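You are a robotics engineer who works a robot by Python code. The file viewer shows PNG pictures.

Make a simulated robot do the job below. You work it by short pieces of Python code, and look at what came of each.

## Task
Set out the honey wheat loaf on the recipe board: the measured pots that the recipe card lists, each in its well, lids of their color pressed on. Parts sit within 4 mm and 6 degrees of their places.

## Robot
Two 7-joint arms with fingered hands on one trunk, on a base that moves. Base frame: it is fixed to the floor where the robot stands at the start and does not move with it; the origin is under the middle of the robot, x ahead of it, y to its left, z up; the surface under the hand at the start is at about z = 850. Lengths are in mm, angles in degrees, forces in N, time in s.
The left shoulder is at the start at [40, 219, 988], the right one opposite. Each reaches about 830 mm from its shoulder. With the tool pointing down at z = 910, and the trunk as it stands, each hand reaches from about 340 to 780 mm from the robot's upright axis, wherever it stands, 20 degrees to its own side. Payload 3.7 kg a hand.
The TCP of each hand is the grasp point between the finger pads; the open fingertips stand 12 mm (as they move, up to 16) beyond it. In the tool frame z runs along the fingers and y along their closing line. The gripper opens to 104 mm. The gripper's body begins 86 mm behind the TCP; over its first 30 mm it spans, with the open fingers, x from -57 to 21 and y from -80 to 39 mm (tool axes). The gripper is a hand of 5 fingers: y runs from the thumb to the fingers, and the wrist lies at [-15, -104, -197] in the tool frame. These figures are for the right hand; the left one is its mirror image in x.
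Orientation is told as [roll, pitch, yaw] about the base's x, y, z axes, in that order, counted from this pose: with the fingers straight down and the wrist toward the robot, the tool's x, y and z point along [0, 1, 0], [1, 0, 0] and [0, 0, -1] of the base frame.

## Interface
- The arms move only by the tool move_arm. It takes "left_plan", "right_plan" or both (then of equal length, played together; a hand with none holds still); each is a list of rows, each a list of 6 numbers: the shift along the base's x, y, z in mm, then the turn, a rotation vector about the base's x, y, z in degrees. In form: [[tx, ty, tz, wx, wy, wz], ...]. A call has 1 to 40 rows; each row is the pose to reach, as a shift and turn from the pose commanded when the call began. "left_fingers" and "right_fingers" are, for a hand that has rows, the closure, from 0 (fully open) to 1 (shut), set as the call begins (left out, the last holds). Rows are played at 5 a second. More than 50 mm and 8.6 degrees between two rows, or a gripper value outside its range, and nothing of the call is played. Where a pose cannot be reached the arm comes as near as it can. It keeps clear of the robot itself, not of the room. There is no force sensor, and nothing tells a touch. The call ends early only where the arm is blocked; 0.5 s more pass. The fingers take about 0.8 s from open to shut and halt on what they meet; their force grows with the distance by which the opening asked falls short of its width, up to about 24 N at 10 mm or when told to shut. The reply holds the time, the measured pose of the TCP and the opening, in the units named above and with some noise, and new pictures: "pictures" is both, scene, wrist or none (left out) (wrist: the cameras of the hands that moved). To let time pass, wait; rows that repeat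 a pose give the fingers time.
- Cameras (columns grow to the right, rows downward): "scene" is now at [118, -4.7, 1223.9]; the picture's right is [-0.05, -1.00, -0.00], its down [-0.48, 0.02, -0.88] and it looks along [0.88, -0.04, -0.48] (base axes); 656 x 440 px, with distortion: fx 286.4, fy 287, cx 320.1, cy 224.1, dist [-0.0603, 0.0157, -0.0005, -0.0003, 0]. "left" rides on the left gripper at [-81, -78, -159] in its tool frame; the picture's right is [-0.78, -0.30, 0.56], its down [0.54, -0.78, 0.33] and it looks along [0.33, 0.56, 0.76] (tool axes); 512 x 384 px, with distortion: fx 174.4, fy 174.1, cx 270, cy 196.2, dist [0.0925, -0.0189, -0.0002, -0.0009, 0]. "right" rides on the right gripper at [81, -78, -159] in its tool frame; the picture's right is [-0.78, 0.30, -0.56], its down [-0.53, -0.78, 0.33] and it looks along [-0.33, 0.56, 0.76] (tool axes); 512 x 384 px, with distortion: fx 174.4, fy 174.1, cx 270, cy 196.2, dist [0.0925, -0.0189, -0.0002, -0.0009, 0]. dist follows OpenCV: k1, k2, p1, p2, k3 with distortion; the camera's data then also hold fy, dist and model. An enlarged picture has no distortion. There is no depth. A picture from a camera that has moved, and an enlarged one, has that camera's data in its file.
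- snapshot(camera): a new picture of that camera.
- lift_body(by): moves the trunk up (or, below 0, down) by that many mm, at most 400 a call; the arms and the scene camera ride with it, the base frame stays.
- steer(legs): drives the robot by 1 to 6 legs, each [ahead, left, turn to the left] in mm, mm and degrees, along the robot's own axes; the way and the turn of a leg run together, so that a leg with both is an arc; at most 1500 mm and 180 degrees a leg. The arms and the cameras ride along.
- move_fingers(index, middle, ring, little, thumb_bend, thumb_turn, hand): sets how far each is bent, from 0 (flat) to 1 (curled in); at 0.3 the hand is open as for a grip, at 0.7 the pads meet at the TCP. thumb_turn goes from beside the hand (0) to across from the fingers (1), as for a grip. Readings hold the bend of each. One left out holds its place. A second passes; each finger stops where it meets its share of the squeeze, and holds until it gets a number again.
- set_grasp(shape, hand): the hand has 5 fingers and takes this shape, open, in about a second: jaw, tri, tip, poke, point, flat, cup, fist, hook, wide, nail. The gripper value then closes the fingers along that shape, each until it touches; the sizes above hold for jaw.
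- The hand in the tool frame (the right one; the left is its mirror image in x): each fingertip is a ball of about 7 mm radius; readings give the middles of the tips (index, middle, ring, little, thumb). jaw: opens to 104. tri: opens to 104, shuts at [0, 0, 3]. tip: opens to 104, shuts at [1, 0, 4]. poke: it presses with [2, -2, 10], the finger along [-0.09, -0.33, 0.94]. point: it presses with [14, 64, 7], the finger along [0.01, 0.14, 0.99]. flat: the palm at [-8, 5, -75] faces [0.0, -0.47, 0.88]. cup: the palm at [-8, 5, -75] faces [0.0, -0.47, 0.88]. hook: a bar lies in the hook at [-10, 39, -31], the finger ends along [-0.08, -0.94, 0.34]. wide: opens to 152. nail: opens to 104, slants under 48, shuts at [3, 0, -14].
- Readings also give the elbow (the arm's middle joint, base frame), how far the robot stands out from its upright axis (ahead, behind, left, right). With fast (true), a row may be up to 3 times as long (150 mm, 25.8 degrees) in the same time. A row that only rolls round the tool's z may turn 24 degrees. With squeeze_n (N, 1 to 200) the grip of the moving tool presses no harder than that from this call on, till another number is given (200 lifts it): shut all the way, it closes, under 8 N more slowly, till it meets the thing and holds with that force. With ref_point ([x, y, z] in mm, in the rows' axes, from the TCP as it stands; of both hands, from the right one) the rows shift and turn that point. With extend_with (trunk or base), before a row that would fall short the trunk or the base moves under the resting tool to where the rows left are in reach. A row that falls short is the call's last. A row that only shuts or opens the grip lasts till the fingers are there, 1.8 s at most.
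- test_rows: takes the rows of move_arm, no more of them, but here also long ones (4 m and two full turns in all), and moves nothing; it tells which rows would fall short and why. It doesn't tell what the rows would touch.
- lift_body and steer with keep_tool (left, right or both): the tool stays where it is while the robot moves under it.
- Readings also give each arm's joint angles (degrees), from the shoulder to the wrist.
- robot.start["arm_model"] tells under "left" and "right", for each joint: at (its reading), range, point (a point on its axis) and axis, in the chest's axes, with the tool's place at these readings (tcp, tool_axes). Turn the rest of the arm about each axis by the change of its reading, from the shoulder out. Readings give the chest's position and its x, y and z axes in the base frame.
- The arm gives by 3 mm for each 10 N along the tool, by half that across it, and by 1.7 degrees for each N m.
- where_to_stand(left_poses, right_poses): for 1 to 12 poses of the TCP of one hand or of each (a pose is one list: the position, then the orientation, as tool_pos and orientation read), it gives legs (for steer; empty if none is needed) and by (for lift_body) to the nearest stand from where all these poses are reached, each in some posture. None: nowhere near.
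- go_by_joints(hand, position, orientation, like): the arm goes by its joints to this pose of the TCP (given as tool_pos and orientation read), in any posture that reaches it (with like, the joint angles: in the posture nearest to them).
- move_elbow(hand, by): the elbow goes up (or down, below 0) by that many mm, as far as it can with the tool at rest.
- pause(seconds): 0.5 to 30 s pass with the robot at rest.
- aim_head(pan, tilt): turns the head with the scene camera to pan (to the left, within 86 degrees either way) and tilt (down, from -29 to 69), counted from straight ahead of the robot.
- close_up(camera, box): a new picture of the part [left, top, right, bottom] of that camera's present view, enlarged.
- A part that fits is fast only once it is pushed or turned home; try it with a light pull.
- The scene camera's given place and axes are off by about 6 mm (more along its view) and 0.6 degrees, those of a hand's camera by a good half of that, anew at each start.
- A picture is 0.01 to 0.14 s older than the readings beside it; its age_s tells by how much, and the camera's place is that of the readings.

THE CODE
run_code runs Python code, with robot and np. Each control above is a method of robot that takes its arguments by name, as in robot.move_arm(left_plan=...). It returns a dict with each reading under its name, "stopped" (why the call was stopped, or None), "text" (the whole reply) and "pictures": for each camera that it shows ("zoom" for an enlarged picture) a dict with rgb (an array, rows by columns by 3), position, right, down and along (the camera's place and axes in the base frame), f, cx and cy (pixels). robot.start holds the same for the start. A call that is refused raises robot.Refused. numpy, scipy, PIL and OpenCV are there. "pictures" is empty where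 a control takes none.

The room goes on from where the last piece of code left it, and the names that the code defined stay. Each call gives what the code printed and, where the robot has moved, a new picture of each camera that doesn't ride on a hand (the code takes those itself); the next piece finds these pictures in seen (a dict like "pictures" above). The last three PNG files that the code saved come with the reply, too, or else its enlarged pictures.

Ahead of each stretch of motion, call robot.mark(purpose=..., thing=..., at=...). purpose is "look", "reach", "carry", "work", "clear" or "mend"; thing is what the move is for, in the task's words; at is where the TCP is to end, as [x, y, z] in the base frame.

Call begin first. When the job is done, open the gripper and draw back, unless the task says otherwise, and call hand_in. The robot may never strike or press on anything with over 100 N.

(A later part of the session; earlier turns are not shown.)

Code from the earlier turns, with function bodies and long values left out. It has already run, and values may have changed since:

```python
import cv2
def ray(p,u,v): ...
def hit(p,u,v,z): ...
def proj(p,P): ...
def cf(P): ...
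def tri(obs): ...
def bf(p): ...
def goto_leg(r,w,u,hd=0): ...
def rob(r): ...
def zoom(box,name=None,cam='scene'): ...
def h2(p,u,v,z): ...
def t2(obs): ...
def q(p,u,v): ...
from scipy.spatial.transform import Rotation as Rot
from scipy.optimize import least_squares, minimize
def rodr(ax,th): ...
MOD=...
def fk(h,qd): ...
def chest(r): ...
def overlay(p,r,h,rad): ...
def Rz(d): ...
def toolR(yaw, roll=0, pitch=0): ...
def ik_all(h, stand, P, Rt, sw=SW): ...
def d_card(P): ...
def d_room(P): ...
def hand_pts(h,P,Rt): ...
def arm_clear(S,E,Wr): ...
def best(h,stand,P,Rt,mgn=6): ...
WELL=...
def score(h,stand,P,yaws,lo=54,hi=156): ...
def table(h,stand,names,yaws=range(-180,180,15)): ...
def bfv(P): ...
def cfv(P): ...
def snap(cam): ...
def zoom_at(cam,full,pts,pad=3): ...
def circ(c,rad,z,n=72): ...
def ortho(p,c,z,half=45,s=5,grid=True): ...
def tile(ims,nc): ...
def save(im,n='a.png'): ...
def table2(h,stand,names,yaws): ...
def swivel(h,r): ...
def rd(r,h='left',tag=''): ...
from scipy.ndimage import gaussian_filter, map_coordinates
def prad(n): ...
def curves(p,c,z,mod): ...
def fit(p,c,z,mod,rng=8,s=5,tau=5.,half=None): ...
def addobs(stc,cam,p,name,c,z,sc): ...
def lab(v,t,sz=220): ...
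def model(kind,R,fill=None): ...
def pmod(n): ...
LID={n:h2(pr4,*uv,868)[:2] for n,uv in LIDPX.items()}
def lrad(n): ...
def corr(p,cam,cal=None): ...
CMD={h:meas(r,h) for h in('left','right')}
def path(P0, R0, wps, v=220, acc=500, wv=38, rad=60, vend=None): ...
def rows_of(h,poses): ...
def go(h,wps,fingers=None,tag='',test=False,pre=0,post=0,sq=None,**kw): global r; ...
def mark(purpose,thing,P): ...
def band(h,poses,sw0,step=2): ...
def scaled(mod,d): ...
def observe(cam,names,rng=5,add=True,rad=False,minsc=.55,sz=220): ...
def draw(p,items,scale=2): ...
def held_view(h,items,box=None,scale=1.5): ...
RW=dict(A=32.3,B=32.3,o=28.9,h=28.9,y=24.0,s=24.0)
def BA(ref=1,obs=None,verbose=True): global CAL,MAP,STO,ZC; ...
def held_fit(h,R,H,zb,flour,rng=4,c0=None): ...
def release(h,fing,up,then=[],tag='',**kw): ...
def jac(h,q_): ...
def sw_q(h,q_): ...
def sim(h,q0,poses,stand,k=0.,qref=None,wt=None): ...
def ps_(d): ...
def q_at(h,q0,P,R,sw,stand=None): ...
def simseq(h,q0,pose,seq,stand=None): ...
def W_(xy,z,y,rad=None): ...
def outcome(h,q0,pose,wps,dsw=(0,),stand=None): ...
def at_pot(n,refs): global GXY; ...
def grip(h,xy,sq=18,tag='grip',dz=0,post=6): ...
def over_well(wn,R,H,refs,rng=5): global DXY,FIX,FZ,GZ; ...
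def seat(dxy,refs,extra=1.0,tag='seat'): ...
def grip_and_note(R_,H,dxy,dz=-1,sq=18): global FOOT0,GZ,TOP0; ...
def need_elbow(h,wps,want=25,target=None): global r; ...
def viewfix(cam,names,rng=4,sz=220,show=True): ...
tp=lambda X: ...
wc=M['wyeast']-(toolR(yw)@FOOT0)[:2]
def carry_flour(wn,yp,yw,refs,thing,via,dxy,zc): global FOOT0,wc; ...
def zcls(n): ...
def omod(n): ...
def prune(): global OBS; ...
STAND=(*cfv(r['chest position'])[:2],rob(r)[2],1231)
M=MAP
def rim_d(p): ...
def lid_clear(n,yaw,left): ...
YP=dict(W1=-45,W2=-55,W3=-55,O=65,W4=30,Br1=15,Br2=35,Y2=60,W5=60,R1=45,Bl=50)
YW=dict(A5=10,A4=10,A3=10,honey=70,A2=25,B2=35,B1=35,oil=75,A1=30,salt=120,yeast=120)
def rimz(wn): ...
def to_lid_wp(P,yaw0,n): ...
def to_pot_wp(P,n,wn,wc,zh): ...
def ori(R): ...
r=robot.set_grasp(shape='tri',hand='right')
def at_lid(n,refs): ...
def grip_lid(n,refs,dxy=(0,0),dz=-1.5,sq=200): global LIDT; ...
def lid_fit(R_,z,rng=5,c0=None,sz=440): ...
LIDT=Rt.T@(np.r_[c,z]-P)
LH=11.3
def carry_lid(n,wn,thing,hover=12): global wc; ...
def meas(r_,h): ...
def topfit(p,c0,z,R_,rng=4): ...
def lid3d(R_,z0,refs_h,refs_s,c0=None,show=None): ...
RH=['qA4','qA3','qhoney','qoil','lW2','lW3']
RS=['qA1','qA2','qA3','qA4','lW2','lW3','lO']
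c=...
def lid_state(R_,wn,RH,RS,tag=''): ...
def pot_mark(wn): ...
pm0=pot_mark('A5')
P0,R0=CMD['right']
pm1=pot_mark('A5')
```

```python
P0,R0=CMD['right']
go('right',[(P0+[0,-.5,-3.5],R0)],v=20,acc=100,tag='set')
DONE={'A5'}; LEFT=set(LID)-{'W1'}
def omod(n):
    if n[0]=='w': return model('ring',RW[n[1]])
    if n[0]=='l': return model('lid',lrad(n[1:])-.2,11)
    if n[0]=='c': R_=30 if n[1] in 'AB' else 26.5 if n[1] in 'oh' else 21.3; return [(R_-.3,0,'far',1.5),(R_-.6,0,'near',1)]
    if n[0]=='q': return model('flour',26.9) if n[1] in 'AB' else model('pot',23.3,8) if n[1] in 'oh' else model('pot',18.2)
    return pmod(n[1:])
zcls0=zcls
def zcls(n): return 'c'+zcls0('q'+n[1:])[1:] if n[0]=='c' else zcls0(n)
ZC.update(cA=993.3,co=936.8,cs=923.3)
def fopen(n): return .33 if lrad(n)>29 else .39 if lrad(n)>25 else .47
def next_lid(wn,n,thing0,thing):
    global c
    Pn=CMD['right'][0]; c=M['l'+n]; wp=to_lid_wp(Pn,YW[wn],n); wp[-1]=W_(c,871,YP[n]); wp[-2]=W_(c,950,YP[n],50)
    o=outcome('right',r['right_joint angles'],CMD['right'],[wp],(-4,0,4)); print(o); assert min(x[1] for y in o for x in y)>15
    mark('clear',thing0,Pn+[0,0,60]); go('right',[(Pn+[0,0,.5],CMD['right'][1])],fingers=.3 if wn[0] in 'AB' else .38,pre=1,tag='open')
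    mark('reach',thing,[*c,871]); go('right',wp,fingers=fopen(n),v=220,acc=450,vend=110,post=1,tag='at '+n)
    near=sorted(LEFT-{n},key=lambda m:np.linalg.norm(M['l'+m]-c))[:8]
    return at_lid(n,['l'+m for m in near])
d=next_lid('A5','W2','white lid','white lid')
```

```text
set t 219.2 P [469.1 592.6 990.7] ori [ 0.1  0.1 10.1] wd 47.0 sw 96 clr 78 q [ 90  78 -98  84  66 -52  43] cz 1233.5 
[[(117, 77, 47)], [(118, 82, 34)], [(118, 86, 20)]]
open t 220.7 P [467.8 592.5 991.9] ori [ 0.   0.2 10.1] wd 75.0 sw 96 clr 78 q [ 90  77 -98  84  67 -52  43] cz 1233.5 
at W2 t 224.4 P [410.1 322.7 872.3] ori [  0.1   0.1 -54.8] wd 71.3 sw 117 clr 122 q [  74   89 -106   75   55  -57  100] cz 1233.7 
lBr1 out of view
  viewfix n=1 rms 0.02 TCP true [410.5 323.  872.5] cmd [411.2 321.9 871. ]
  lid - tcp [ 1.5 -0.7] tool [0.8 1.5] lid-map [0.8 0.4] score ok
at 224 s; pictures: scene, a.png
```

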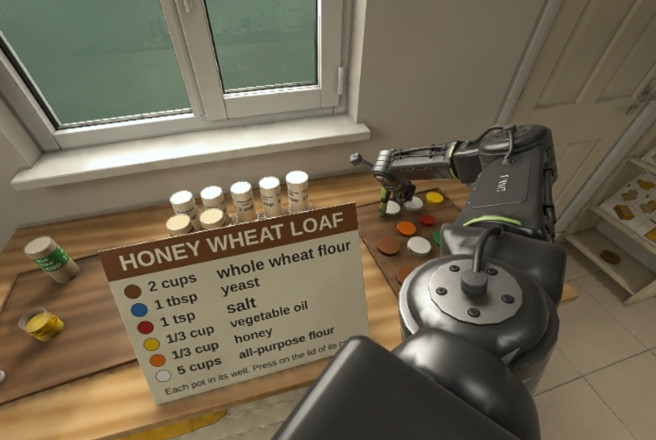

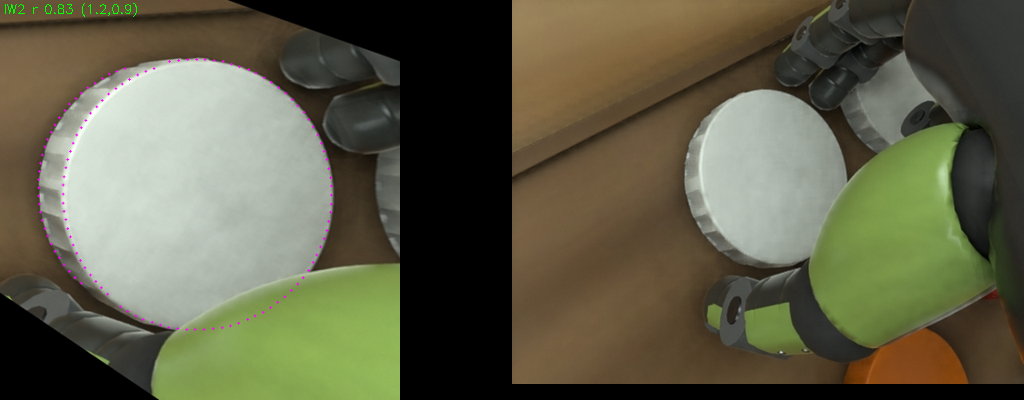

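```python
def lid_in_tool(R_,rng=3.5):
    P,Rt=meas(r,'right'); z=P[2]+2.8; c,S,v,p=lid_fit(R_,z,rng=rng,c0=P[:2]+(Rt@[0,0,0])[:2])
    C=Rt.T@(cfv(p['position'])-P); X=Rt.T@(np.r_[c,z]-P); t=(-.1-C[0])/(X[0]-C[0]); Xv=C+(X-C)*t
    t=((Xv[2]*.6-2.8*.4)-C[2])/(X[2]-C[2]); return C+(X-C)*t,Xv,S,v,p
def grip_lid(n,dxy=(0,0),dz=-1.8):
    global LIDT
    grip('right',CMD['right'][0][:2]+np.array(dxy),sq=200,dz=dz); LEFT.discard(n)
    LIDT,Xv,S,v,p=lid_in_tool(lrad(n),rng=5); print('  lid in tool',LIDT,Xv,'score %.2f'%S); save(tile([v,p['rgb']],2),'b.png')
    assert S>.45 and abs(LIDT[0])<1.5 and -6<LIDT[2]<0.5
def refs_for(wn,k=7):
    cand=['q'+m for m in WELL if m not in DONE and m!=wn]+['c'+m for m in DONE if 'c'+m in M]+['l'+m for m in LEFT]
    return sorted(cand,key=lambda m:np.linalg.norm(M[m]-M['q'+wn]))[:k]
def srefs(wn): return ['q'+m for m in ('A1','A2','A3','A4','A5') if m not in DONE and m!=wn]+['c'+m for m in DONE if m[0]=='A' and 'c'+m in M]+['l'+m for m in LEFT if m in('W3','Y1','O','R1','Br1')]+['poil4']
def over_pot(n,wn):
    global NEED,LZ
    R_=lrad(n); P,Rt=meas(r,'right'); fix,_=viewfix('right',refs_for(wn,9)); L,Xv,S,v,p=lid_in_tool(R_); X=fix(P+Rt@L); ims=[v]
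    Rp=prad('AP' if wn[0] in 'AB' else wn); Rp={26.8:26.9,23.4:23.2,18.5:18.1}[Rp]; zq=ZC[zcls('q'+wn)]; pc=M['q'+wn]
    p=corr(zoom_at('right',corr(snap('right'),'right'),np.r_[circ(pc,Rp+12,zq),circ(pc,Rp+9,zq-45)]),'right'); off=fix([*pc,zq])-[*pc,zq]
    c,S2,v=fit(p,pc-off[:2],zq-off[2],[(Rp,0,'near',1),(Rp,-35,'side',1.5)]+([(Rp-1.3,0,'near',.7)] if Rp<25 else []),rng=2.5,half=int(Rp+18)); pd=fix([*c,zq-off[2]])[:2]; ims.append(lab(v,'pot %.2f'%S2,440))
    print('  lid in tool',L,Xv,'%.2f'%S,'lid',X,'pot map',pc,'pot direct',pd,'%.2f'%S2)
    if wn[0] in 'AB':
        fs,_=viewfix('scene',srefs(wn),show=False); ps=corr(zoom_at('scene',corr(snap('scene'),'scene'),np.r_[circ(X,R_+12,X[2]),circ(X,R_+10,X[2]-30)]),'scene')
        cs,S3,v=topfit(ps,X[:2],X[2],R_,rng=4); Xs=fs([*cs,X[2]]); print('  scene lid',Xs,'%.2f'%S3); ims.append(lab(v,'scene',440))
    tgt=(pc+pd)/2 if np.linalg.norm(pc-pd)<1.5 else pc; NEED=tgt-X[:2]; LZ=X[2]; print('  need',NEED); save(tile(ims,3),'a.png')
MAP['cA5']=M['qA5'].copy(); ims,o=observe('scene',['cA5'],add=False); fs,_=viewfix('scene',srefs('A5')[:4]+['lO','lY1','lBr1'],show=False); MAP['cA5']=fs([*o['cA5'],993.3])[:2]; print(M['cA5'])
grip_lid('W2',d*[.8,.8]-[.3,-.4])
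carry_lid('W2','A4','white lid'); over_pot('W2','A4')
```

```text
[469.2 594.2]
grip t 226.3 P [412.7 319.8 870.2] ori [  0.1   0.1 -54.8] wd 46.7 sw 118 clr 123 q [  74   88 -107   74   55  -56  100] cz 1233.7 
  tips [[9.5, 30.0, 4.4], [-8.7, 31.3, 4.8], [-23.6, -7.0, -62.3], [-35.1, -7.4, -67.9], [-0.3, -36.6, 2.8]]
  lid in tool [-0.4 -3.  -3.6] [-0.1 -3.2 -4.1] score 0.63
[[(57, -2, 31), (59, -8, 37)], [(91, 65, 41), (94, 52, 56)], [(111, 96, -1), (114, 83, 16)]]
Traceback (most recent call last):
  File "code101", line 28, in <module>
    carry_lid('W2','A4','white lid'); over_pot('W2','A4')
    ~~~~~~~~~^^^^^^^^^^^^^^^^^^^^^^^
  File "code94", line 12, in carry_lid
    assert min(x[1] for y in o for x in y)>15
           ^^^^^^^^^^^^^^^^^^^^^^^^^^^^^^^^^^
AssertionError
at 226 s; pictures: scene, b.png
```

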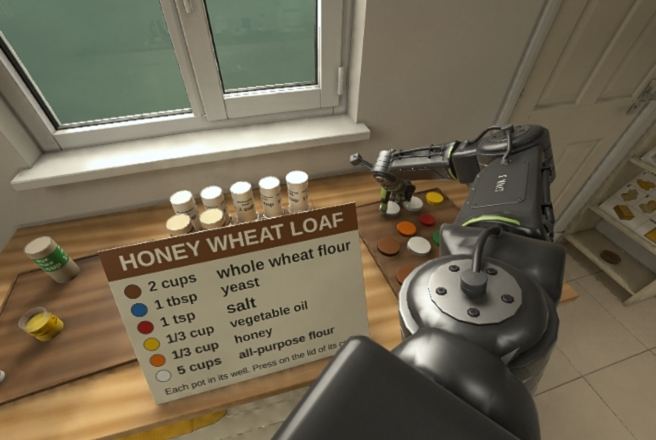

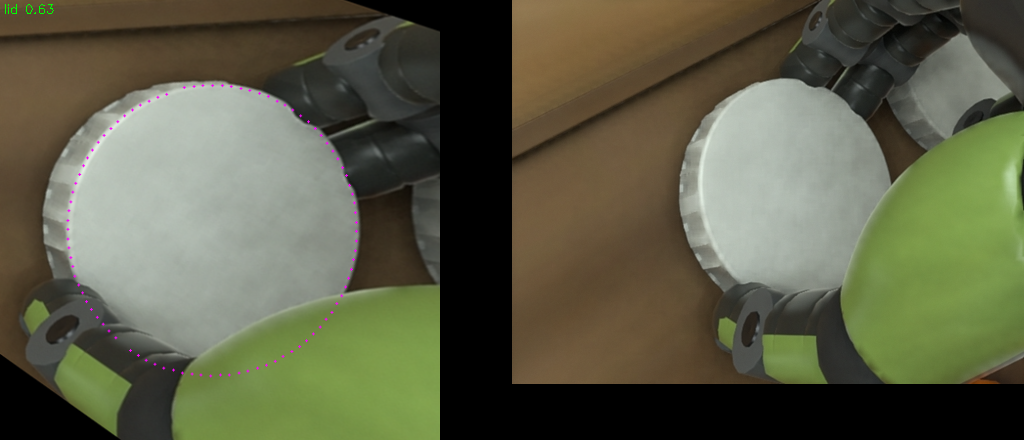

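```python
def outcomeJ(h,q0,pose,wps,dn=(-12,0,12)):
    res=[]; rg=MOD[h]['rng']
    for d_ in dn:
        q_=np.array(q0,float)
        for k in range(4):
            J=jac(h,q_)[2]; nv=np.linalg.svd(J)[2][-1]; nv*=np.sign(nv[0]); q_=q_+nv*d_/4
        ps=pose; row=[]
        for wp in wps:
            poses=path(*ps,wp); o=sim(h,q_,poses,STAND); q_=o[-1][0]; ps=poses[-1]; Q=np.array([x[0] for x in o])
            row.append((round(o[-1][1]),round(min(x[2] for x in o)),round(np.minimum(Q-rg[:,0],rg[:,1]-Q).min())))
        res.append(row)
    return res
def carry_lid(n,wn,thing,hover=12):
    global wc
    y=YW[wn]; wc=M['q'+wn]-(toolR(y)@LIDT)[:2]; zh=rimz(wn)+hover+LH+LIDT[2]
    wps=[to_pot_wp(CMD['right'][0],n,wn,wc,zh),[W_(wc,rimz(wn)-12,y)]]
    o=outcomeJ('right',r['right_joint angles'],CMD['right'],wps); print(o)
    mark('carry',thing,[*wc,rimz(wn)])
    if min(x[1] for y_ in o for x in y_)>15 and min(x[1] for x in o[1])>25: go('right',wps[0],v=220,acc=400,vend=200,post=2,tag='over '+wn)
    else:
        k=max(i for i,w_ in enumerate(wps[0]) if w_[0][2]>=1045); hi=[W_(w_[0],max(w_[0][2],1085) if w_[0][2]>=1045 else w_[0][2],0)[:1]+w_[1:] for w_ in wps[0][:k+1]]
        o=outcomeJ('right',r['right_joint angles'],CMD['right'],[hi]); print('high',o); assert min(x[1] for y_ in o for x in y_)>12
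        go('right',hi,v=220,acc=400,tag='high over '+wn); need_elbow('right',[wps[0][k+1:],wps[1]],want=25,target=48)
        go('right',wps[0][k+1:],v=170,acc=350,vend=200,post=2,tag='over '+wn)
carry_lid('W2','A4','white lid'); over_pot('W2','A4')
```

```text
[[(87, 58, 43), (90, 44, 53)], [(91, 65, 41), (94, 51, 56)], [(95, 71, 33), (98, 57, 47)]]
over A4 t 230.0 P [ 473.3  672.  1013.2] ori [-0.1  0.3  9.8] wd 45.5 sw 91 clr 68 q [ 86  67 -89  81  62 -60  49] cz 1236.4 
qB2 out of view
qsalt out of view
qyeast out of view
  viewfix n=4 rms 0.08 TCP true [ 472.4  671.9 1013. ] cmd [ 473.   671.3 1012.2]
  lid in tool [-0.6 -2.8 -4.4] [-0.1 -3.3 -5.5] 0.68 lid [ 469.8  670.8 1017.4] pot map [470.1 670.5] pot direct [469.2 671. ] 0.68
  scene lid [ 468.5  670.6 1018.2] 0.80
  need [-0.1 -0.1]
at 230 s; pictures: scene, a.png
```

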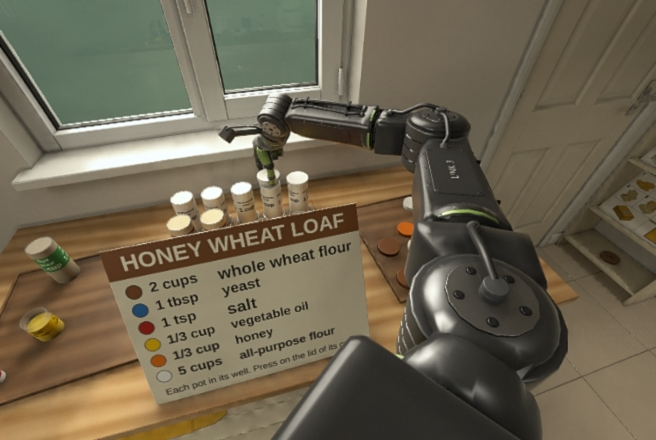

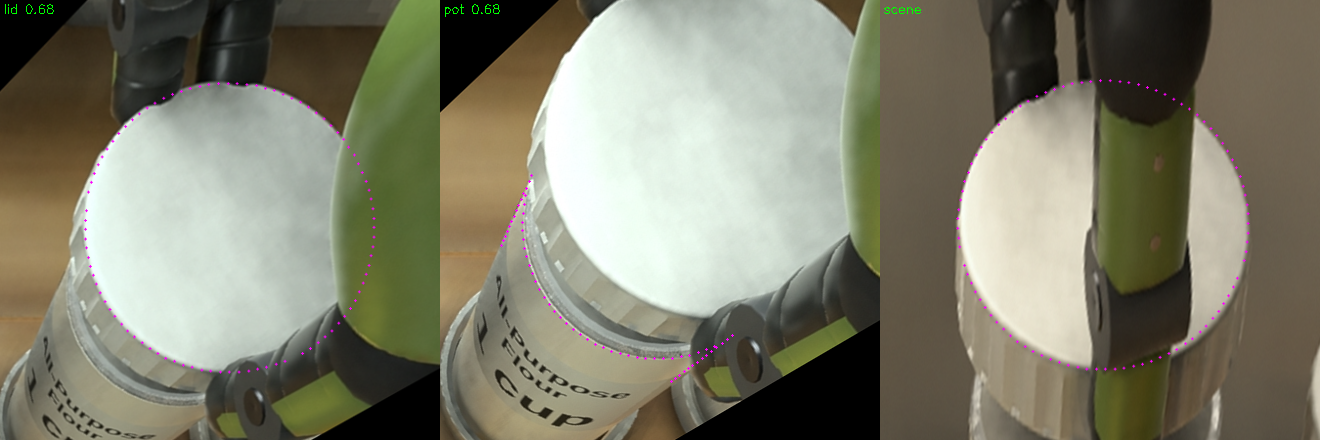

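```python
def press_lid(n,wn,thing,over=7.):
    P0,R0=CMD['right']; seatz=ZC[zcls('c'+wn)]; dz=LZ-seatz+over; P1=P0+[*NEED,0]
    mark('work',thing,P1-[0,0,dz])
    go('right',[(P1-[0,0,5],R0,3),(P1-[0,0,dz],R0)],v=28,acc=120,vend=80,post=2,tag='press '+wn)
    R_=lrad(n); P,Rt=meas(r,'right'); fix,_=viewfix('right',refs_for(wn,9)); L,Xv,S,v,p=lid_in_tool(R_); X=fix(P+Rt@L)
    print('  lid',X,'over seat %.1f'%(X[2]-seatz),'off pot',X[:2]-M['q'+wn],'in tool',L,'give %.1f'%(fix(P)[2]-CMD['right'][0][2]),'tips',r['right_fingertips'][0],r['right_fingertips'][1],r['right_fingertips'][4])
    ims=[cv2.resize(zoom_at('right',corr(snap('right'),'right'),np.r_[circ(P,42,P[2]+3),circ(P,38,P[2]-45)])['rgb'],(592,444))]
    if wn[0] in 'AB':
        X,gap,_,fx=lid3d(R_,seatz,refs_for(wn,9),srefs(wn),c0=M['q'+wn]); print('  stereo',X,'gap %.1f'%gap)
        ims.append(zoom_at('scene',corr(snap('scene'),'scene'),np.r_[circ(M['q'+wn],60,1012),circ(M['q'+wn],60,975)])['rgb'])
    MAP['c'+wn]=X[:2]; DONE.add(wn); save(tile(ims,len(ims)),'a.png')
press_lid('W2','A4','white lid')
```

```text
press A4 t 231.9 P [473.  671.7 989.1] ori [0.2 0.  9.8] wd 45.3 sw 93 clr 56 q [ 82  67 -89  80  60 -57  50] cz 1236.8 
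qB2 out of view
qsalt out of view
qyeast out of view
  viewfix n=4 rms 0.44 TCP true [472.4 672.3 990.1] cmd [472.9 671.3 981.1]
  lid [470.7 671.5 994. ] over seat 0.7 off pot [0.5 1. ] in tool [-0.5 -1.9 -4. ] give 9.0 tips [9.2, 29.3, 4.1] [-7.5, 29.4, 3.1] [-0.2, -37.1, 3.2]
qB2 out of view
qsalt out of view
qyeast out of view
  stereo [470.4 671.1 994.1] gap 0.1
at 232 s; pictures: scene, a.png
```

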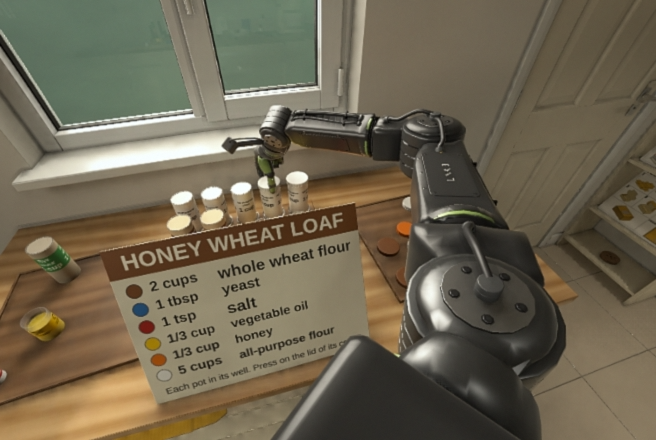

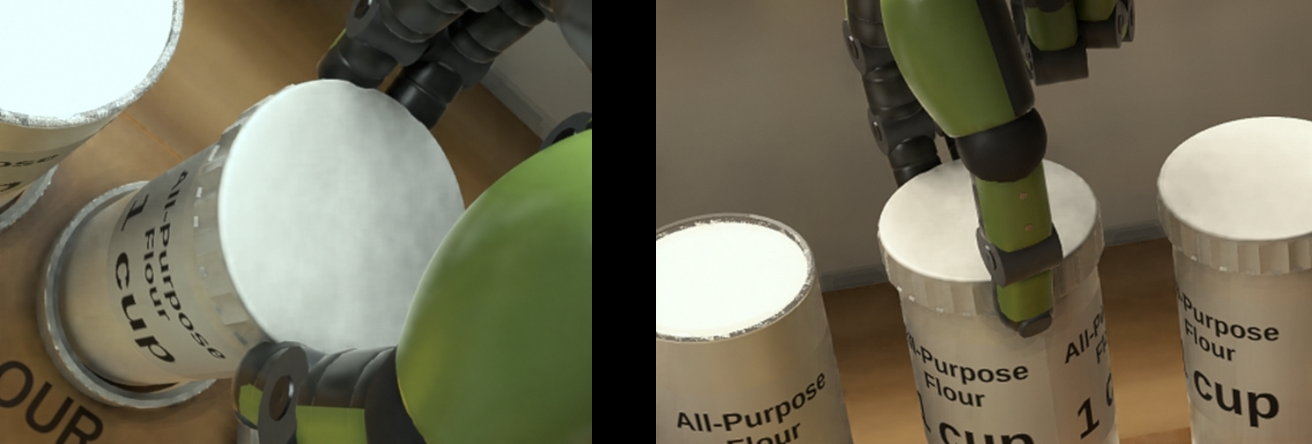

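```python
def unwrap(cam,wn,c=None,s=7,zr=None,fix=None):
    Rp=26.9 if wn[0] in 'AB' else 23.2 if wn[0] in 'oh' else 18.1; zt=ZC[zcls('c'+wn)]; c=M['q'+wn] if c is None else c; zr=zr or (zt+6,zt-50)
    p=corr(zoom_at(cam,corr(snap(cam),cam),np.r_[circ(c,Rp+6,zr[0]),circ(c,Rp+3,zr[1])]),cam); C=cfv(p['position']); a0=np.arctan2(C[1]-c[1],C[0]-c[0])
    th=a0+np.linspace(-1.1,1.1,int(2.2*Rp*s*.7)); zz=np.arange(zr[0],zr[1],-1/s); Zg,Tg=np.meshgrid(zz,th,indexing='ij')
    uv=proj(p,bfv(np.c_[c[0]+Rp*np.cos(Tg.ravel()),c[1]+Rp*np.sin(Tg.ravel()),Zg.ravel()])).reshape(*Zg.shape,2).astype(np.float32)
    im=cv2.remap(p['rgb'],uv[...,0],uv[...,1],cv2.INTER_CUBIC)
    for k in range(0,int(zr[0]-zr[1]),5): cv2.line(im,(0,k*s),(10 if k%10 else 20,k*s),(255,0,0),1)
    cv2.putText(im,wn,(25,14),0,.5,(0,160,0),1); return im
save(tile([unwrap('scene',n) for n in ('A3','A4','A5')],3))
```

```text
at 232 s; pictures: a.png
```

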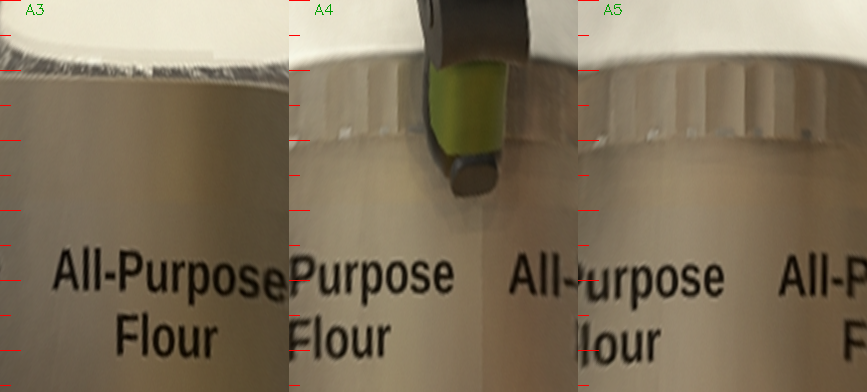

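```python
def unload(thing0,extra=0):
    P0,R0=CMD['right']; give=meas(r,'right')[0][2]-P0[2]; mark('clear',thing0,P0+[0,0,65])
    go('right',[(P0+[0,0,max(give-1,0)+extra],R0)],v=40,acc=300,tag='ease')
unload('white lid')
d=next_lid('A4','W3','white lid','white lid')
save(tile([unwrap('scene',n) for n in ('A4','A5')],2),'b.png')
```

```text
ease t 233.4 P [471.3 670.9 990.6] ori [0.  0.2 9.8] wd 45.2 sw 92 clr 57 q [ 83  67 -89  81  60 -58  50] cz 1236.3 
[[(124, 52, 47)], [(124, 59, 39)], [(124, 66, 29)]]
open t 234.9 P [473.7 671.2 988. ] ori [0.  0.3 9.8] wd 73.2 sw 92 clr 58 q [ 83  67 -89  80  60 -58  50] cz 1236.3 
at W3 t 239.2 P [414.1 242.  870.2] ori [  0.1   0.2 -54.5] wd 70.1 sw 123 clr 169 q [  64   90 -101   63   64  -46   87] cz 1231.4 
lO out of view
lW4 out of view
lBr1 out of view
lW5 out of view
  viewfix n=1 rms 0.02 TCP true [413.9 242.8 870.2] cmd [413.2 242.7 871. ]
  lid - tcp [-0.2 -0.7] tool [-0.6  0.5] lid-map [ 0.5 -0.6] score ok
at 239 s; pictures: scene, a.png, b.png
```

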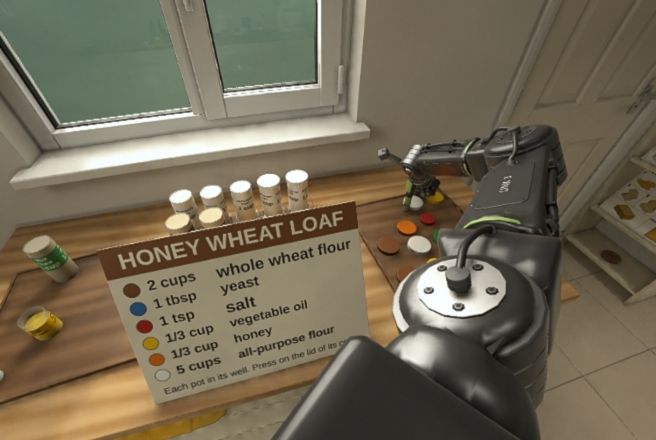

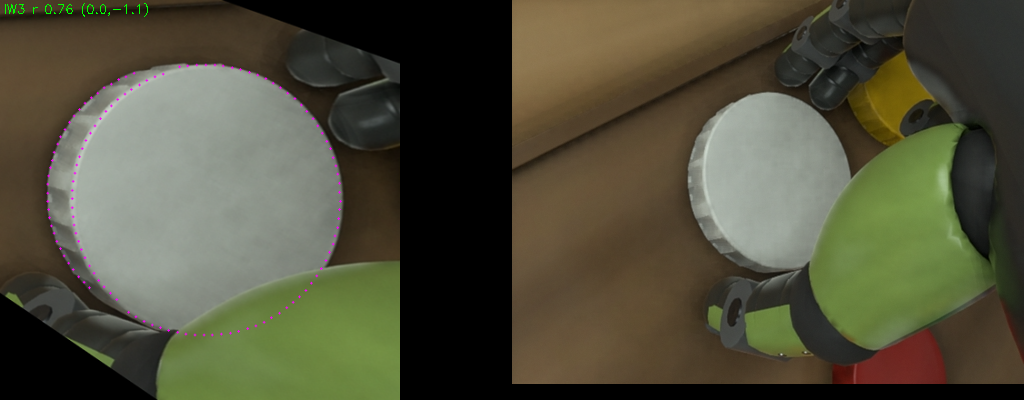

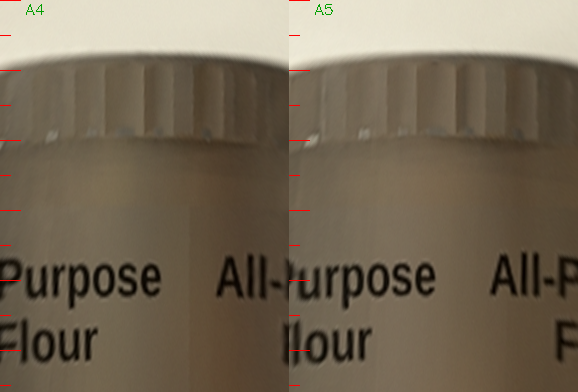

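```python
grip_lid('W3',[0,-.3],dz=-.8)
carry_lid('W3','A3','white lid'); over_pot('W3','A3')
```

```text
grip t 242.2 P [414.8 242.1 870. ] ori [  0.2   0.2 -55.1] wd 47.7 sw 123 clr 168 q [  64   90 -101   62   64  -46   87] cz 1231.3 
  tips [[8.7, 32.7, 4.0], [-9.2, 33.2, 4.2], [-24.8, -4.7, -64.6], [-36.8, -5.1, -71.1], [0.0, -33.3, 3.1]]
  lid in tool [-0.2  0.1 -3. ] [-0.1  0.1 -3.2] score 0.64
[[(79, 20, 39), (81, 11, 46)], [(84, 33, 41), (86, 23, 49)], [(90, 46, 39), (91, 35, 51)]]
high [[(74, 34, 34)], [(79, 49, 36)], [(84, 63, 38)]]
high over A3 t 246.1 P [ 469.2  747.9 1084.5] ori [-0.2  0.  10.2] wd 47.4 sw 77 clr 46 q [ 85  56 -72  77  57 -77  47] cz 1233.4 
  predicted [(82, 25, 39), (83, 17, 47)]
elbow +41 t 247.3 P [ 467.6  746.6 1086. ] ori [-0.1  0.1 10.1] wd 47.4 sw 93 clr 88 q [102  56 -98  77  68 -68  52] cz 1229.7 
  predicted [(97, 66, 46), (99, 54, 45)]
over A3 t 249.7 P [ 466.4  748.1 1012.8] ori [-0.1  0.1 10.1] wd 47.3 sw 96 clr 63 q [ 93  57 -99  78  63 -61  57] cz 1229.8 
qB1 out of view
qsalt out of view
  viewfix n=5 rms 0.23 TCP true [ 467.9  748.2 1011.7] cmd [ 468.4  746.9 1012.8]
  lid in tool [ 0.6  1.1 -0.7] [-0.1  1.8  0.7] 0.58 lid [ 468.9  749.  1012.5] pot map [468.6 746.8] pot direct [468.9 747.8] 0.58
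  scene lid [ 470.1  749.7 1012.9] 0.60
  need [-0.1 -1.7]
at 250 s; pictures: scene, b.png, a.png
```

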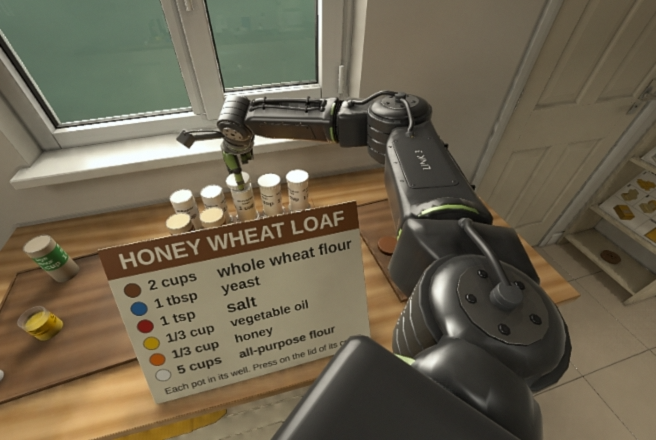

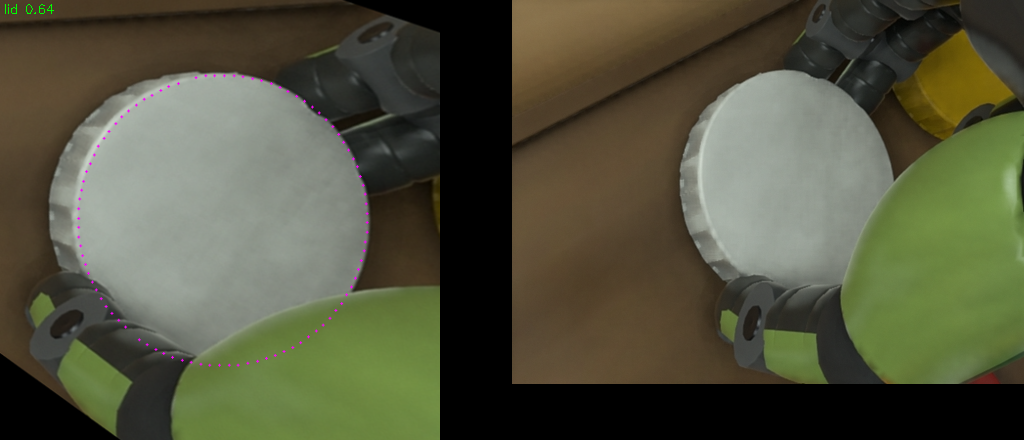

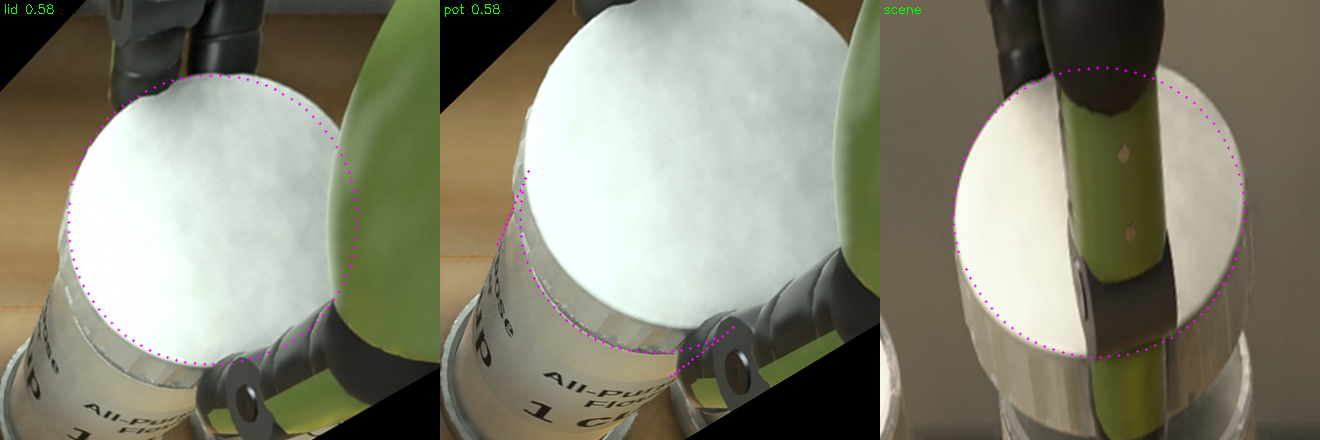

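```python
def circ3(x,R_,n=120):
    t=np.linspace(0,2*np.pi,n,endpoint=False); Rm=Rot.from_rotvec([x[3],x[4],0],degrees=True).as_matrix(); d_=np.c_[np.cos(t),np.sin(t),0*t]@Rm.T; return x[:3]+R_*d_,d_
def pose_fit(pics,x0,R_,prior=None):
    G=[]
    for p,fix in pics:
        f=p['rgb'].astype(np.float32); off=fix(x0[:3])-x0[:3]; sc=np.linalg.norm(proj(p,bfv([x0[:3]+[0,1,0]]))-proj(p,bfv([x0[:3]])))
        G.append((p,off,{k:(gaussian_filter(f,(k*sc,k*sc,0),order=(0,1,0))*sc/5,gaussian_filter(f,(k*sc,k*sc,0),order=(1,0,0))*sc/5) for k in (.6,.25)}))
    def score(x,k):
        S=0
        for p,off,g in G:
            X,d_=circ3(x,R_); uv=proj(p,bfv(X-off)); tg=np.roll(uv,-1,0)-np.roll(uv,1,0); tg/=np.linalg.norm(tg,axis=1)[:,None]; m=uv.astype(np.float32)
            A=cv2.remap(g[k][0],m[:,:1],m[:,1:],cv2.INTER_LINEAR)[:,0];B=cv2.remap(g[k][1],m[:,:1],m[:,1:],cv2.INTER_LINEAR)[:,0]
            gn=np.linalg.norm(-A*tg[:,1:]+B*tg[:,:1],axis=1); gt=np.linalg.norm(A*tg[:,:1]+B*tg[:,1:],axis=1); S+=np.tanh(np.maximum(gn-gt,0)/(4 if k>.5 else 9)).mean()
        return -S/len(G)+(prior(x) if prior else 0)
    best_=None
    for t0 in ((0,0),(5,0),(-5,0),(0,5),(0,-5)):
        x=np.r_[x0[:3],t0]
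        for k,st in ((.6,1.),(.25,.3)): S=minimize(score,x,args=(k,),method='Nelder-Mead',options=dict(initial_simplex=np.r_[[x],x+np.diag([1,1,1,3,3])*st],xatol=.02,fatol=1e-4,maxfev=500)); x=S.x
        if best_ is None or S.fun<best_.fun: best_=S
    x=best_.x; return x,-best_.fun,[draw(p,[(circ3(x,R_)[0]-off,(255,0,255))],1) for p,off,g in G]
def lid_pose(R_,wn,scene=True):
    P,Rt=meas(r,'right'); pics=[]
    for cam,refs in (('right',refs_for(wn,9)),('scene',srefs(wn)))[:2 if scene else 1]:
        fix,_=viewfix(cam,refs,show=False); pics.append((corr(zoom_at(cam,corr(snap(cam),cam),np.r_[circ(P,R_+10,P[2]+6),circ(P,R_+8,P[2]-25)]),cam),fix))
    T=pics[0][1](P); x0=np.r_[T+Rt@LIDT,0,0]
    pr_=None if scene else (lambda x:.01*((Rt.T@(x[:3]-T))[0]+.1)**2+.002*((Rt.T@(x[:3]-T))[2]+2.8)**2)
    x,S,ims=pose_fit(pics,x0,R_-.4,pr_); print('  lid pose',x,'score %.2f'%S,'in tool',Rt.T@(x[:3]-T),'tilt in tool',Rt.T@[x[3],x[4],0]); return x,ims
x,ims=lid_pose(30,'A3'); save(tile(ims,2)); x1,_=lid_pose(30,'A3',False); print(r['right_fingertips'])
```

```text
qB1 out of view
qsalt out of view
  lid pose [ 467.7  749.5 1015.1   -4.3   -0.9] score 0.76 in tool [ 1.3  0.1 -3.4] tilt in tool [-0.2 -4.4 -0. ]
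qB1 out of view
qsalt out of view
  lid pose [ 468.9  749.  1012.9   -6.7   -1. ] score 0.72 in tool [ 0.5  1.1 -1.2] tilt in tool [ 0.2 -6.8 -0. ]
[[8.0, 32.1, 3.5], [-8.2, 32.7, 3.0], [-24.9, -5.1, -66.1], [-36.8, -5.1, -71.1], [1.6, -34.9, 2.9]]
at 250 s; pictures: a.png
```

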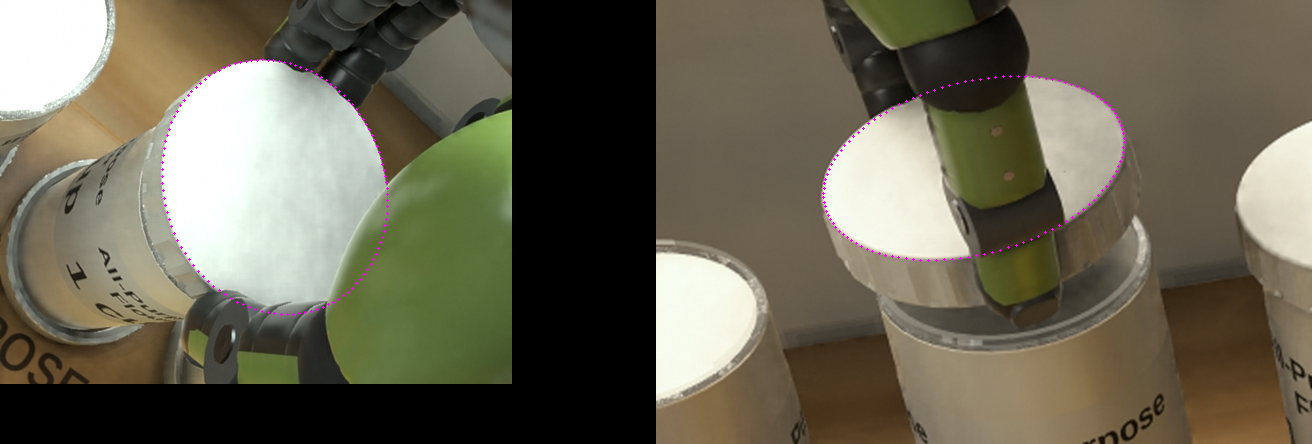

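```python
def level(x,tgt,dz=0,tag='level'):
    P0,R0=CMD['right']; P,Rt=meas(r,'right'); Rr=Rot.from_rotvec([-x[3],-x[4],0],degrees=True).as_matrix(); v=Rt@LIDT
    go('right',[(P0+np.r_[np.array(tgt)-x[:2],dz]+v-Rr@v,Rr@R0)],v=60,acc=200,wv=15,post=2,tag=tag)
x[3]=-5.0
level(x,[468.7,747.2],dz=-2)
x,ims=lid_pose(30,'A3'); save(tile(ims,2)); x1,_=lid_pose(30,'A3',False); print(r['right_fingertips'])
```

```text
level t 250.7 P [ 469.7  745.7 1011. ] ori [ 5.   0.2 10.2] wd 47.3 sw 95 clr 63 q [ 92  59 -97  78  66 -57  56] cz 1229.8 
qhoney out of view
qB1 out of view
qsalt out of view
  lid pose [ 469.5  747.5 1014.3    0.9    0.3] score 0.75 in tool [ 1.4  0.  -3.3] tilt in tool [0.2 0.9 0. ]
qhoney out of view
qB1 out of view
qsalt out of view
  lid pose [ 470.7  747.1 1011.9   -1.7    0.1] score 0.73 in tool [ 0.6  1.1 -1. ] tilt in tool [ 0.4 -1.6  0. ]
[[8.0, 32.1, 3.5], [-8.2, 32.7, 3.0], [-24.9, -5.1, -66.1], [-36.8, -5.1, -71.1], [1.6, -34.9, 2.9]]
at 251 s; pictures: scene, a.png
```

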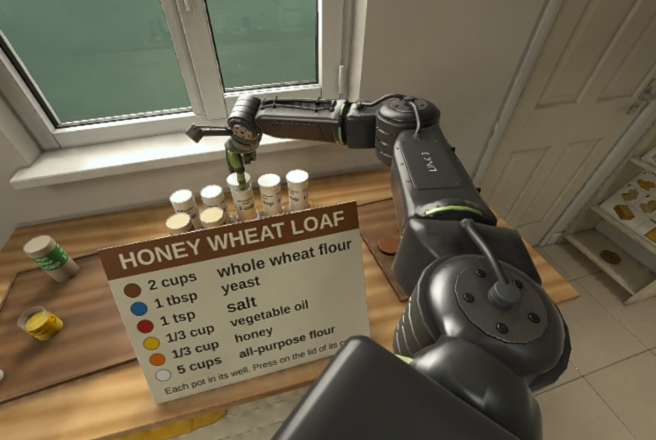

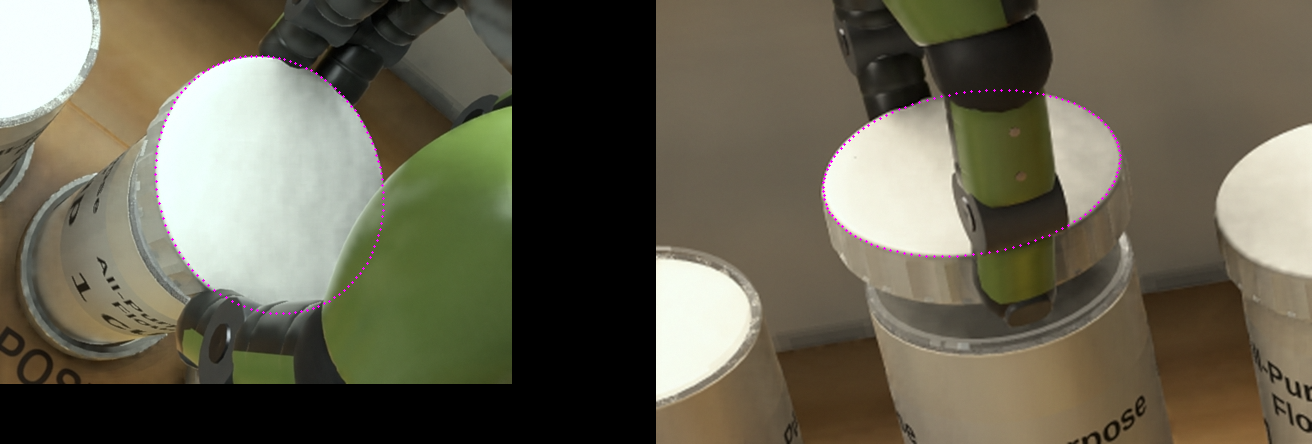

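```python
NEED=np.array([468.7,747.2])-x[:2]; LZ=x[2]
press_lid('W3','A3','white lid',over=6)
save(tile([unwrap('scene',n) for n in ('A3','A4','A5')],3),'b.png'); x,ims=lid_pose(30,'A3')
```

```text
press A3 t 252.6 P [468.8 745.  989.3] ori [ 5.1  0.  10.1] wd 47.3 sw 97 clr 54 q [ 90  59 -99  77  64 -53  58] cz 1233.1 
qhoney out of view
qB1 out of view
qsalt out of view
  viewfix n=4 rms 0.28 TCP true [469.2 746.3 989.5] cmd [468.5 744.6 983.8]
  lid [470.  746.4 991.6] over seat -1.7 off pot [ 1.4 -0.4] in tool [ 0.1  0.9 -2.2] give 5.7 tips [8.0, 32.1, 3.5] [-9.6, 32.2, 4.1] [1.6, -34.9, 2.9]
qhoney out of view
qB1 out of view
qsalt out of view
  stereo [469.  746.9 993.6] gap 0.2
qhoney out of view
qB1 out of view
  lid pose [469.5 747.  993.1  -0.3  -0.1] score 0.73 in tool [ 1.   0.5 -3.6] tilt in tool [-0.  -0.3 -0. ]
at 253 s; pictures: scene, a.png, b.png
```

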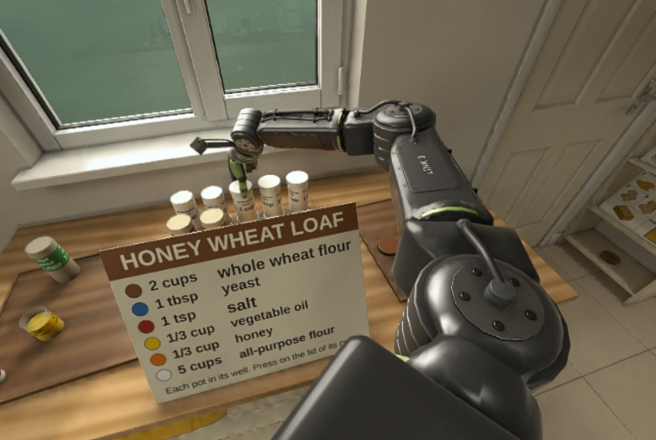

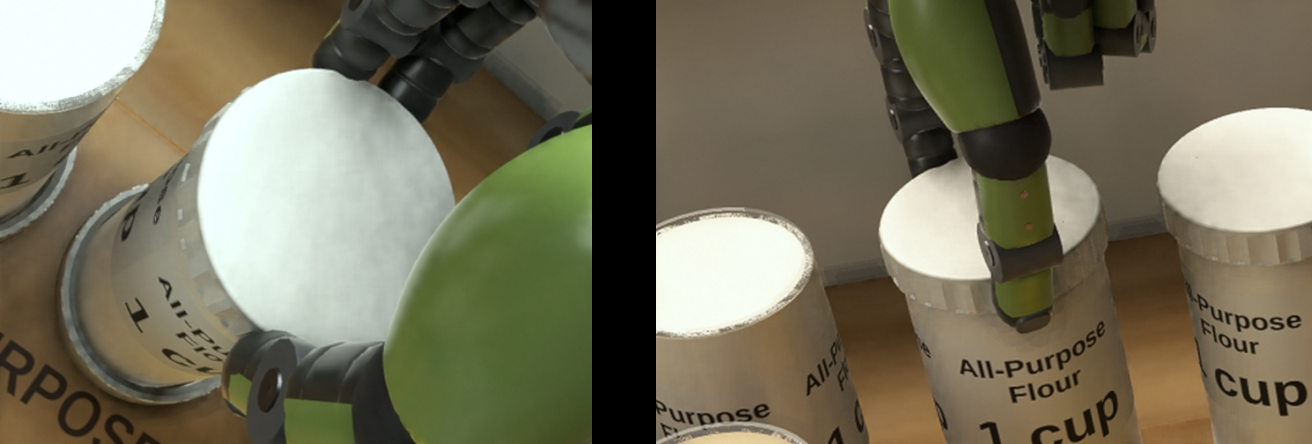

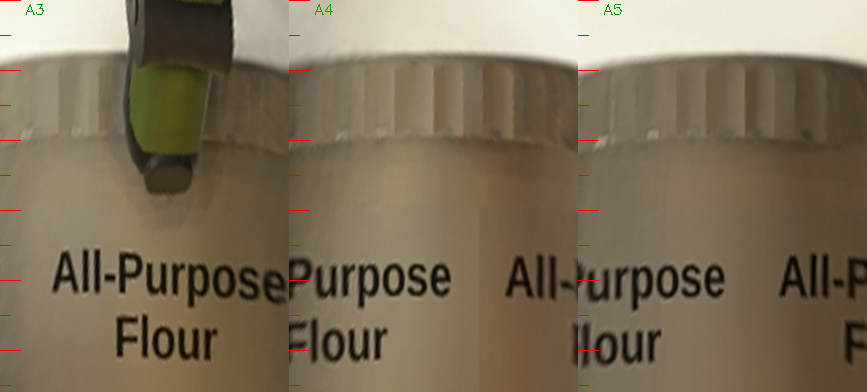

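```python
MAP['cA3']=x[:2].copy()
unload('white lid')
d=next_lid('A3','O','white lid','orange lid')
```

```text
ease t 253.3 P [468.6 745.4 989.8] ori [5.  0.1 9.9] wd 47.0 sw 97 clr 56 q [ 90  59 -99  77  64 -54  58] cz 1234.0 
[[(119, 50, 9)], [(113, 59, 7)], [(106, 66, 6)]]
open t 254.8 P [468.7 744.9 989. ] ori [5.  0.2 9.9] wd 72.8 sw 97 clr 55 q [ 90  59 -99  78  64 -54  58] cz 1234.0 
at O t 259.8 P [316.4 315.3 872.3] ori [ 0.2  0.  64.7] wd 61.9 sw 113 clr 212 q [ 109  104 -136   57  143  -62  -96] cz 1227.3 
lW5 out of view
lR2 out of view
  viewfix n=5 rms 0.13 TCP true [316.7 316.7 871.7] cmd [316.  315.3 871. ]
  lid - tcp [-0.8 -1.5] tool [ 0.1 -1.7] lid-map [-0.1 -0.1] score ok
at 260 s; pictures: scene, a.png
```

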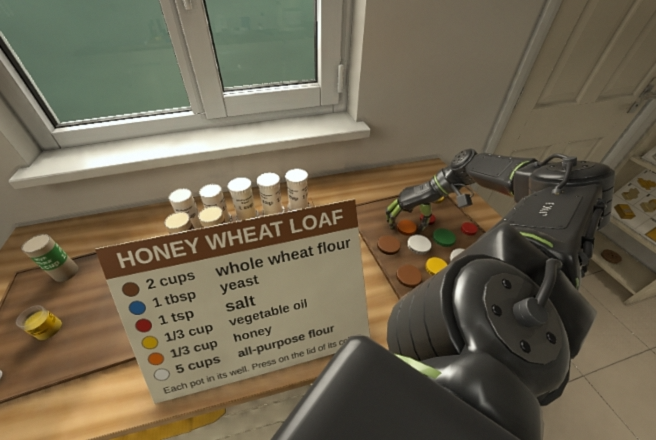

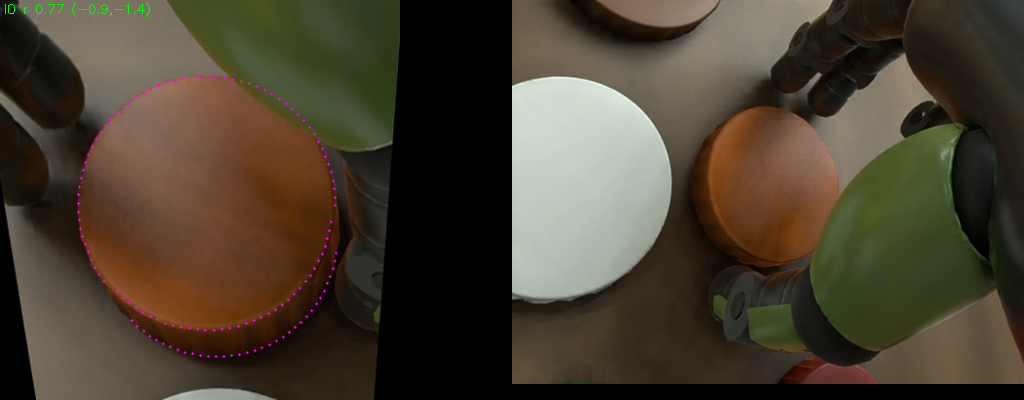

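```python
def mono(R_,L0):
    P,Rt=meas(r,'right'); p=corr(robot.close_up(camera='right',box=[222,190,302,268])['pictures']['zoom'],'right')
    pr_=lambda x:.02*((Rt.T@(x[:3]-P))[2]-L0[2])**2
    x,S,ims=pose_fit([(p,lambda X:np.array(X))],np.r_[P+Rt@L0,0,0],R_-.45,pr_); n_=Rot.from_rotvec([x[3],x[4],0],degrees=True).apply([0,0,-1]); nt=Rt.T@n_
    return Rt.T@(x[:3]-P),np.degrees([-nt[1],nt[0]]),S,ims[0],x,p
def grip_lid(n,dxy=(0,0),dz=-1.8):
    global LIDT,REF
    grip('right',CMD['right'][0][:2]+np.array(dxy),sq=200,dz=dz); LEFT.discard(n)
    LIDT,Xv,S,v,p=lid_in_tool(lrad(n),rng=5); REF=mono(lrad(n),LIDT); print('  lid in tool',LIDT,Xv,'score %.2f'%S,'mono',REF[0],REF[1],'%.2f'%REF[2])
    assert S>.35 and abs(LIDT[0])<1.5 and -6<LIDT[2]<0.5
def check_hand(n):
    global NOW
    NOW=mono(lrad(n),LIDT); print('  in hand: moved',NOW[0]-REF[0],'tilted',NOW[1]-REF[1],'%.2f'%NOW[2],'tips',[r['right_fingertips'][i] for i in (0,1,4)]); save(tile([REF[3],NOW[3]],2),'b.png')
grip_lid('O',d*.7,dz=-1.6)
carry_lid('O','honey','orange lid'); over_pot('O','honey'); check_hand('O')
```

```text
grip t 261.7 P [315.9 313.8 871.1] ori [ 0.2  0.  64.8] wd 41.2 sw 113 clr 212 q [ 109  104 -137   57  144  -62  -96] cz 1227.3 
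  tips [[9.2, 29.2, 3.7], [-9.0, 29.6, 2.4], [-24.3, -5.6, -64.4], [-36.0, -6.7, -69.1], [-0.7, -29.9, 3.3]]
  lid in tool [ 0.1  0.6 -2.3] [-0.1  0.8 -1.9] score 0.59 mono [-0.2  0.7 -2.2] [-1.2  0. ] 0.52
[[(100, 79, 15), (104, 69, 44)], [(101, 79, 12), (105, 70, 43)], [(102, 80, 10), (107, 70, 36)]]
over honey t 265.2 P [375.5 611.4 957. ] ori [ 0.  -0.1 69.9] wd 41.0 sw 100 clr 80 q [ 83  84 -97  86 116 -47 -45] cz 1232.2 
lBr1 out of view
  viewfix n=6 rms 0.38 TCP true [375.5 612.6 955.9] cmd [376.  610.4 956.8]
  lid in tool [-0.1  0.4 -2.9] [-0.1  0.4 -3. ] 0.64 lid [375.8 612.9 958.8] pot map [376.1 611. ] pot direct [375.6 610.9] 0.62
  need [ 0.1 -2. ]
  in hand: moved [-0.4 -0.1  0.2] tilted [0.4 1.7] 0.59 tips [[9.2, 29.2, 3.7], [-9.0, 29.6, 2.4], [-0.7, -29.9, 3.3]]
at 265 s; pictures: scene, a.png, b.png
```

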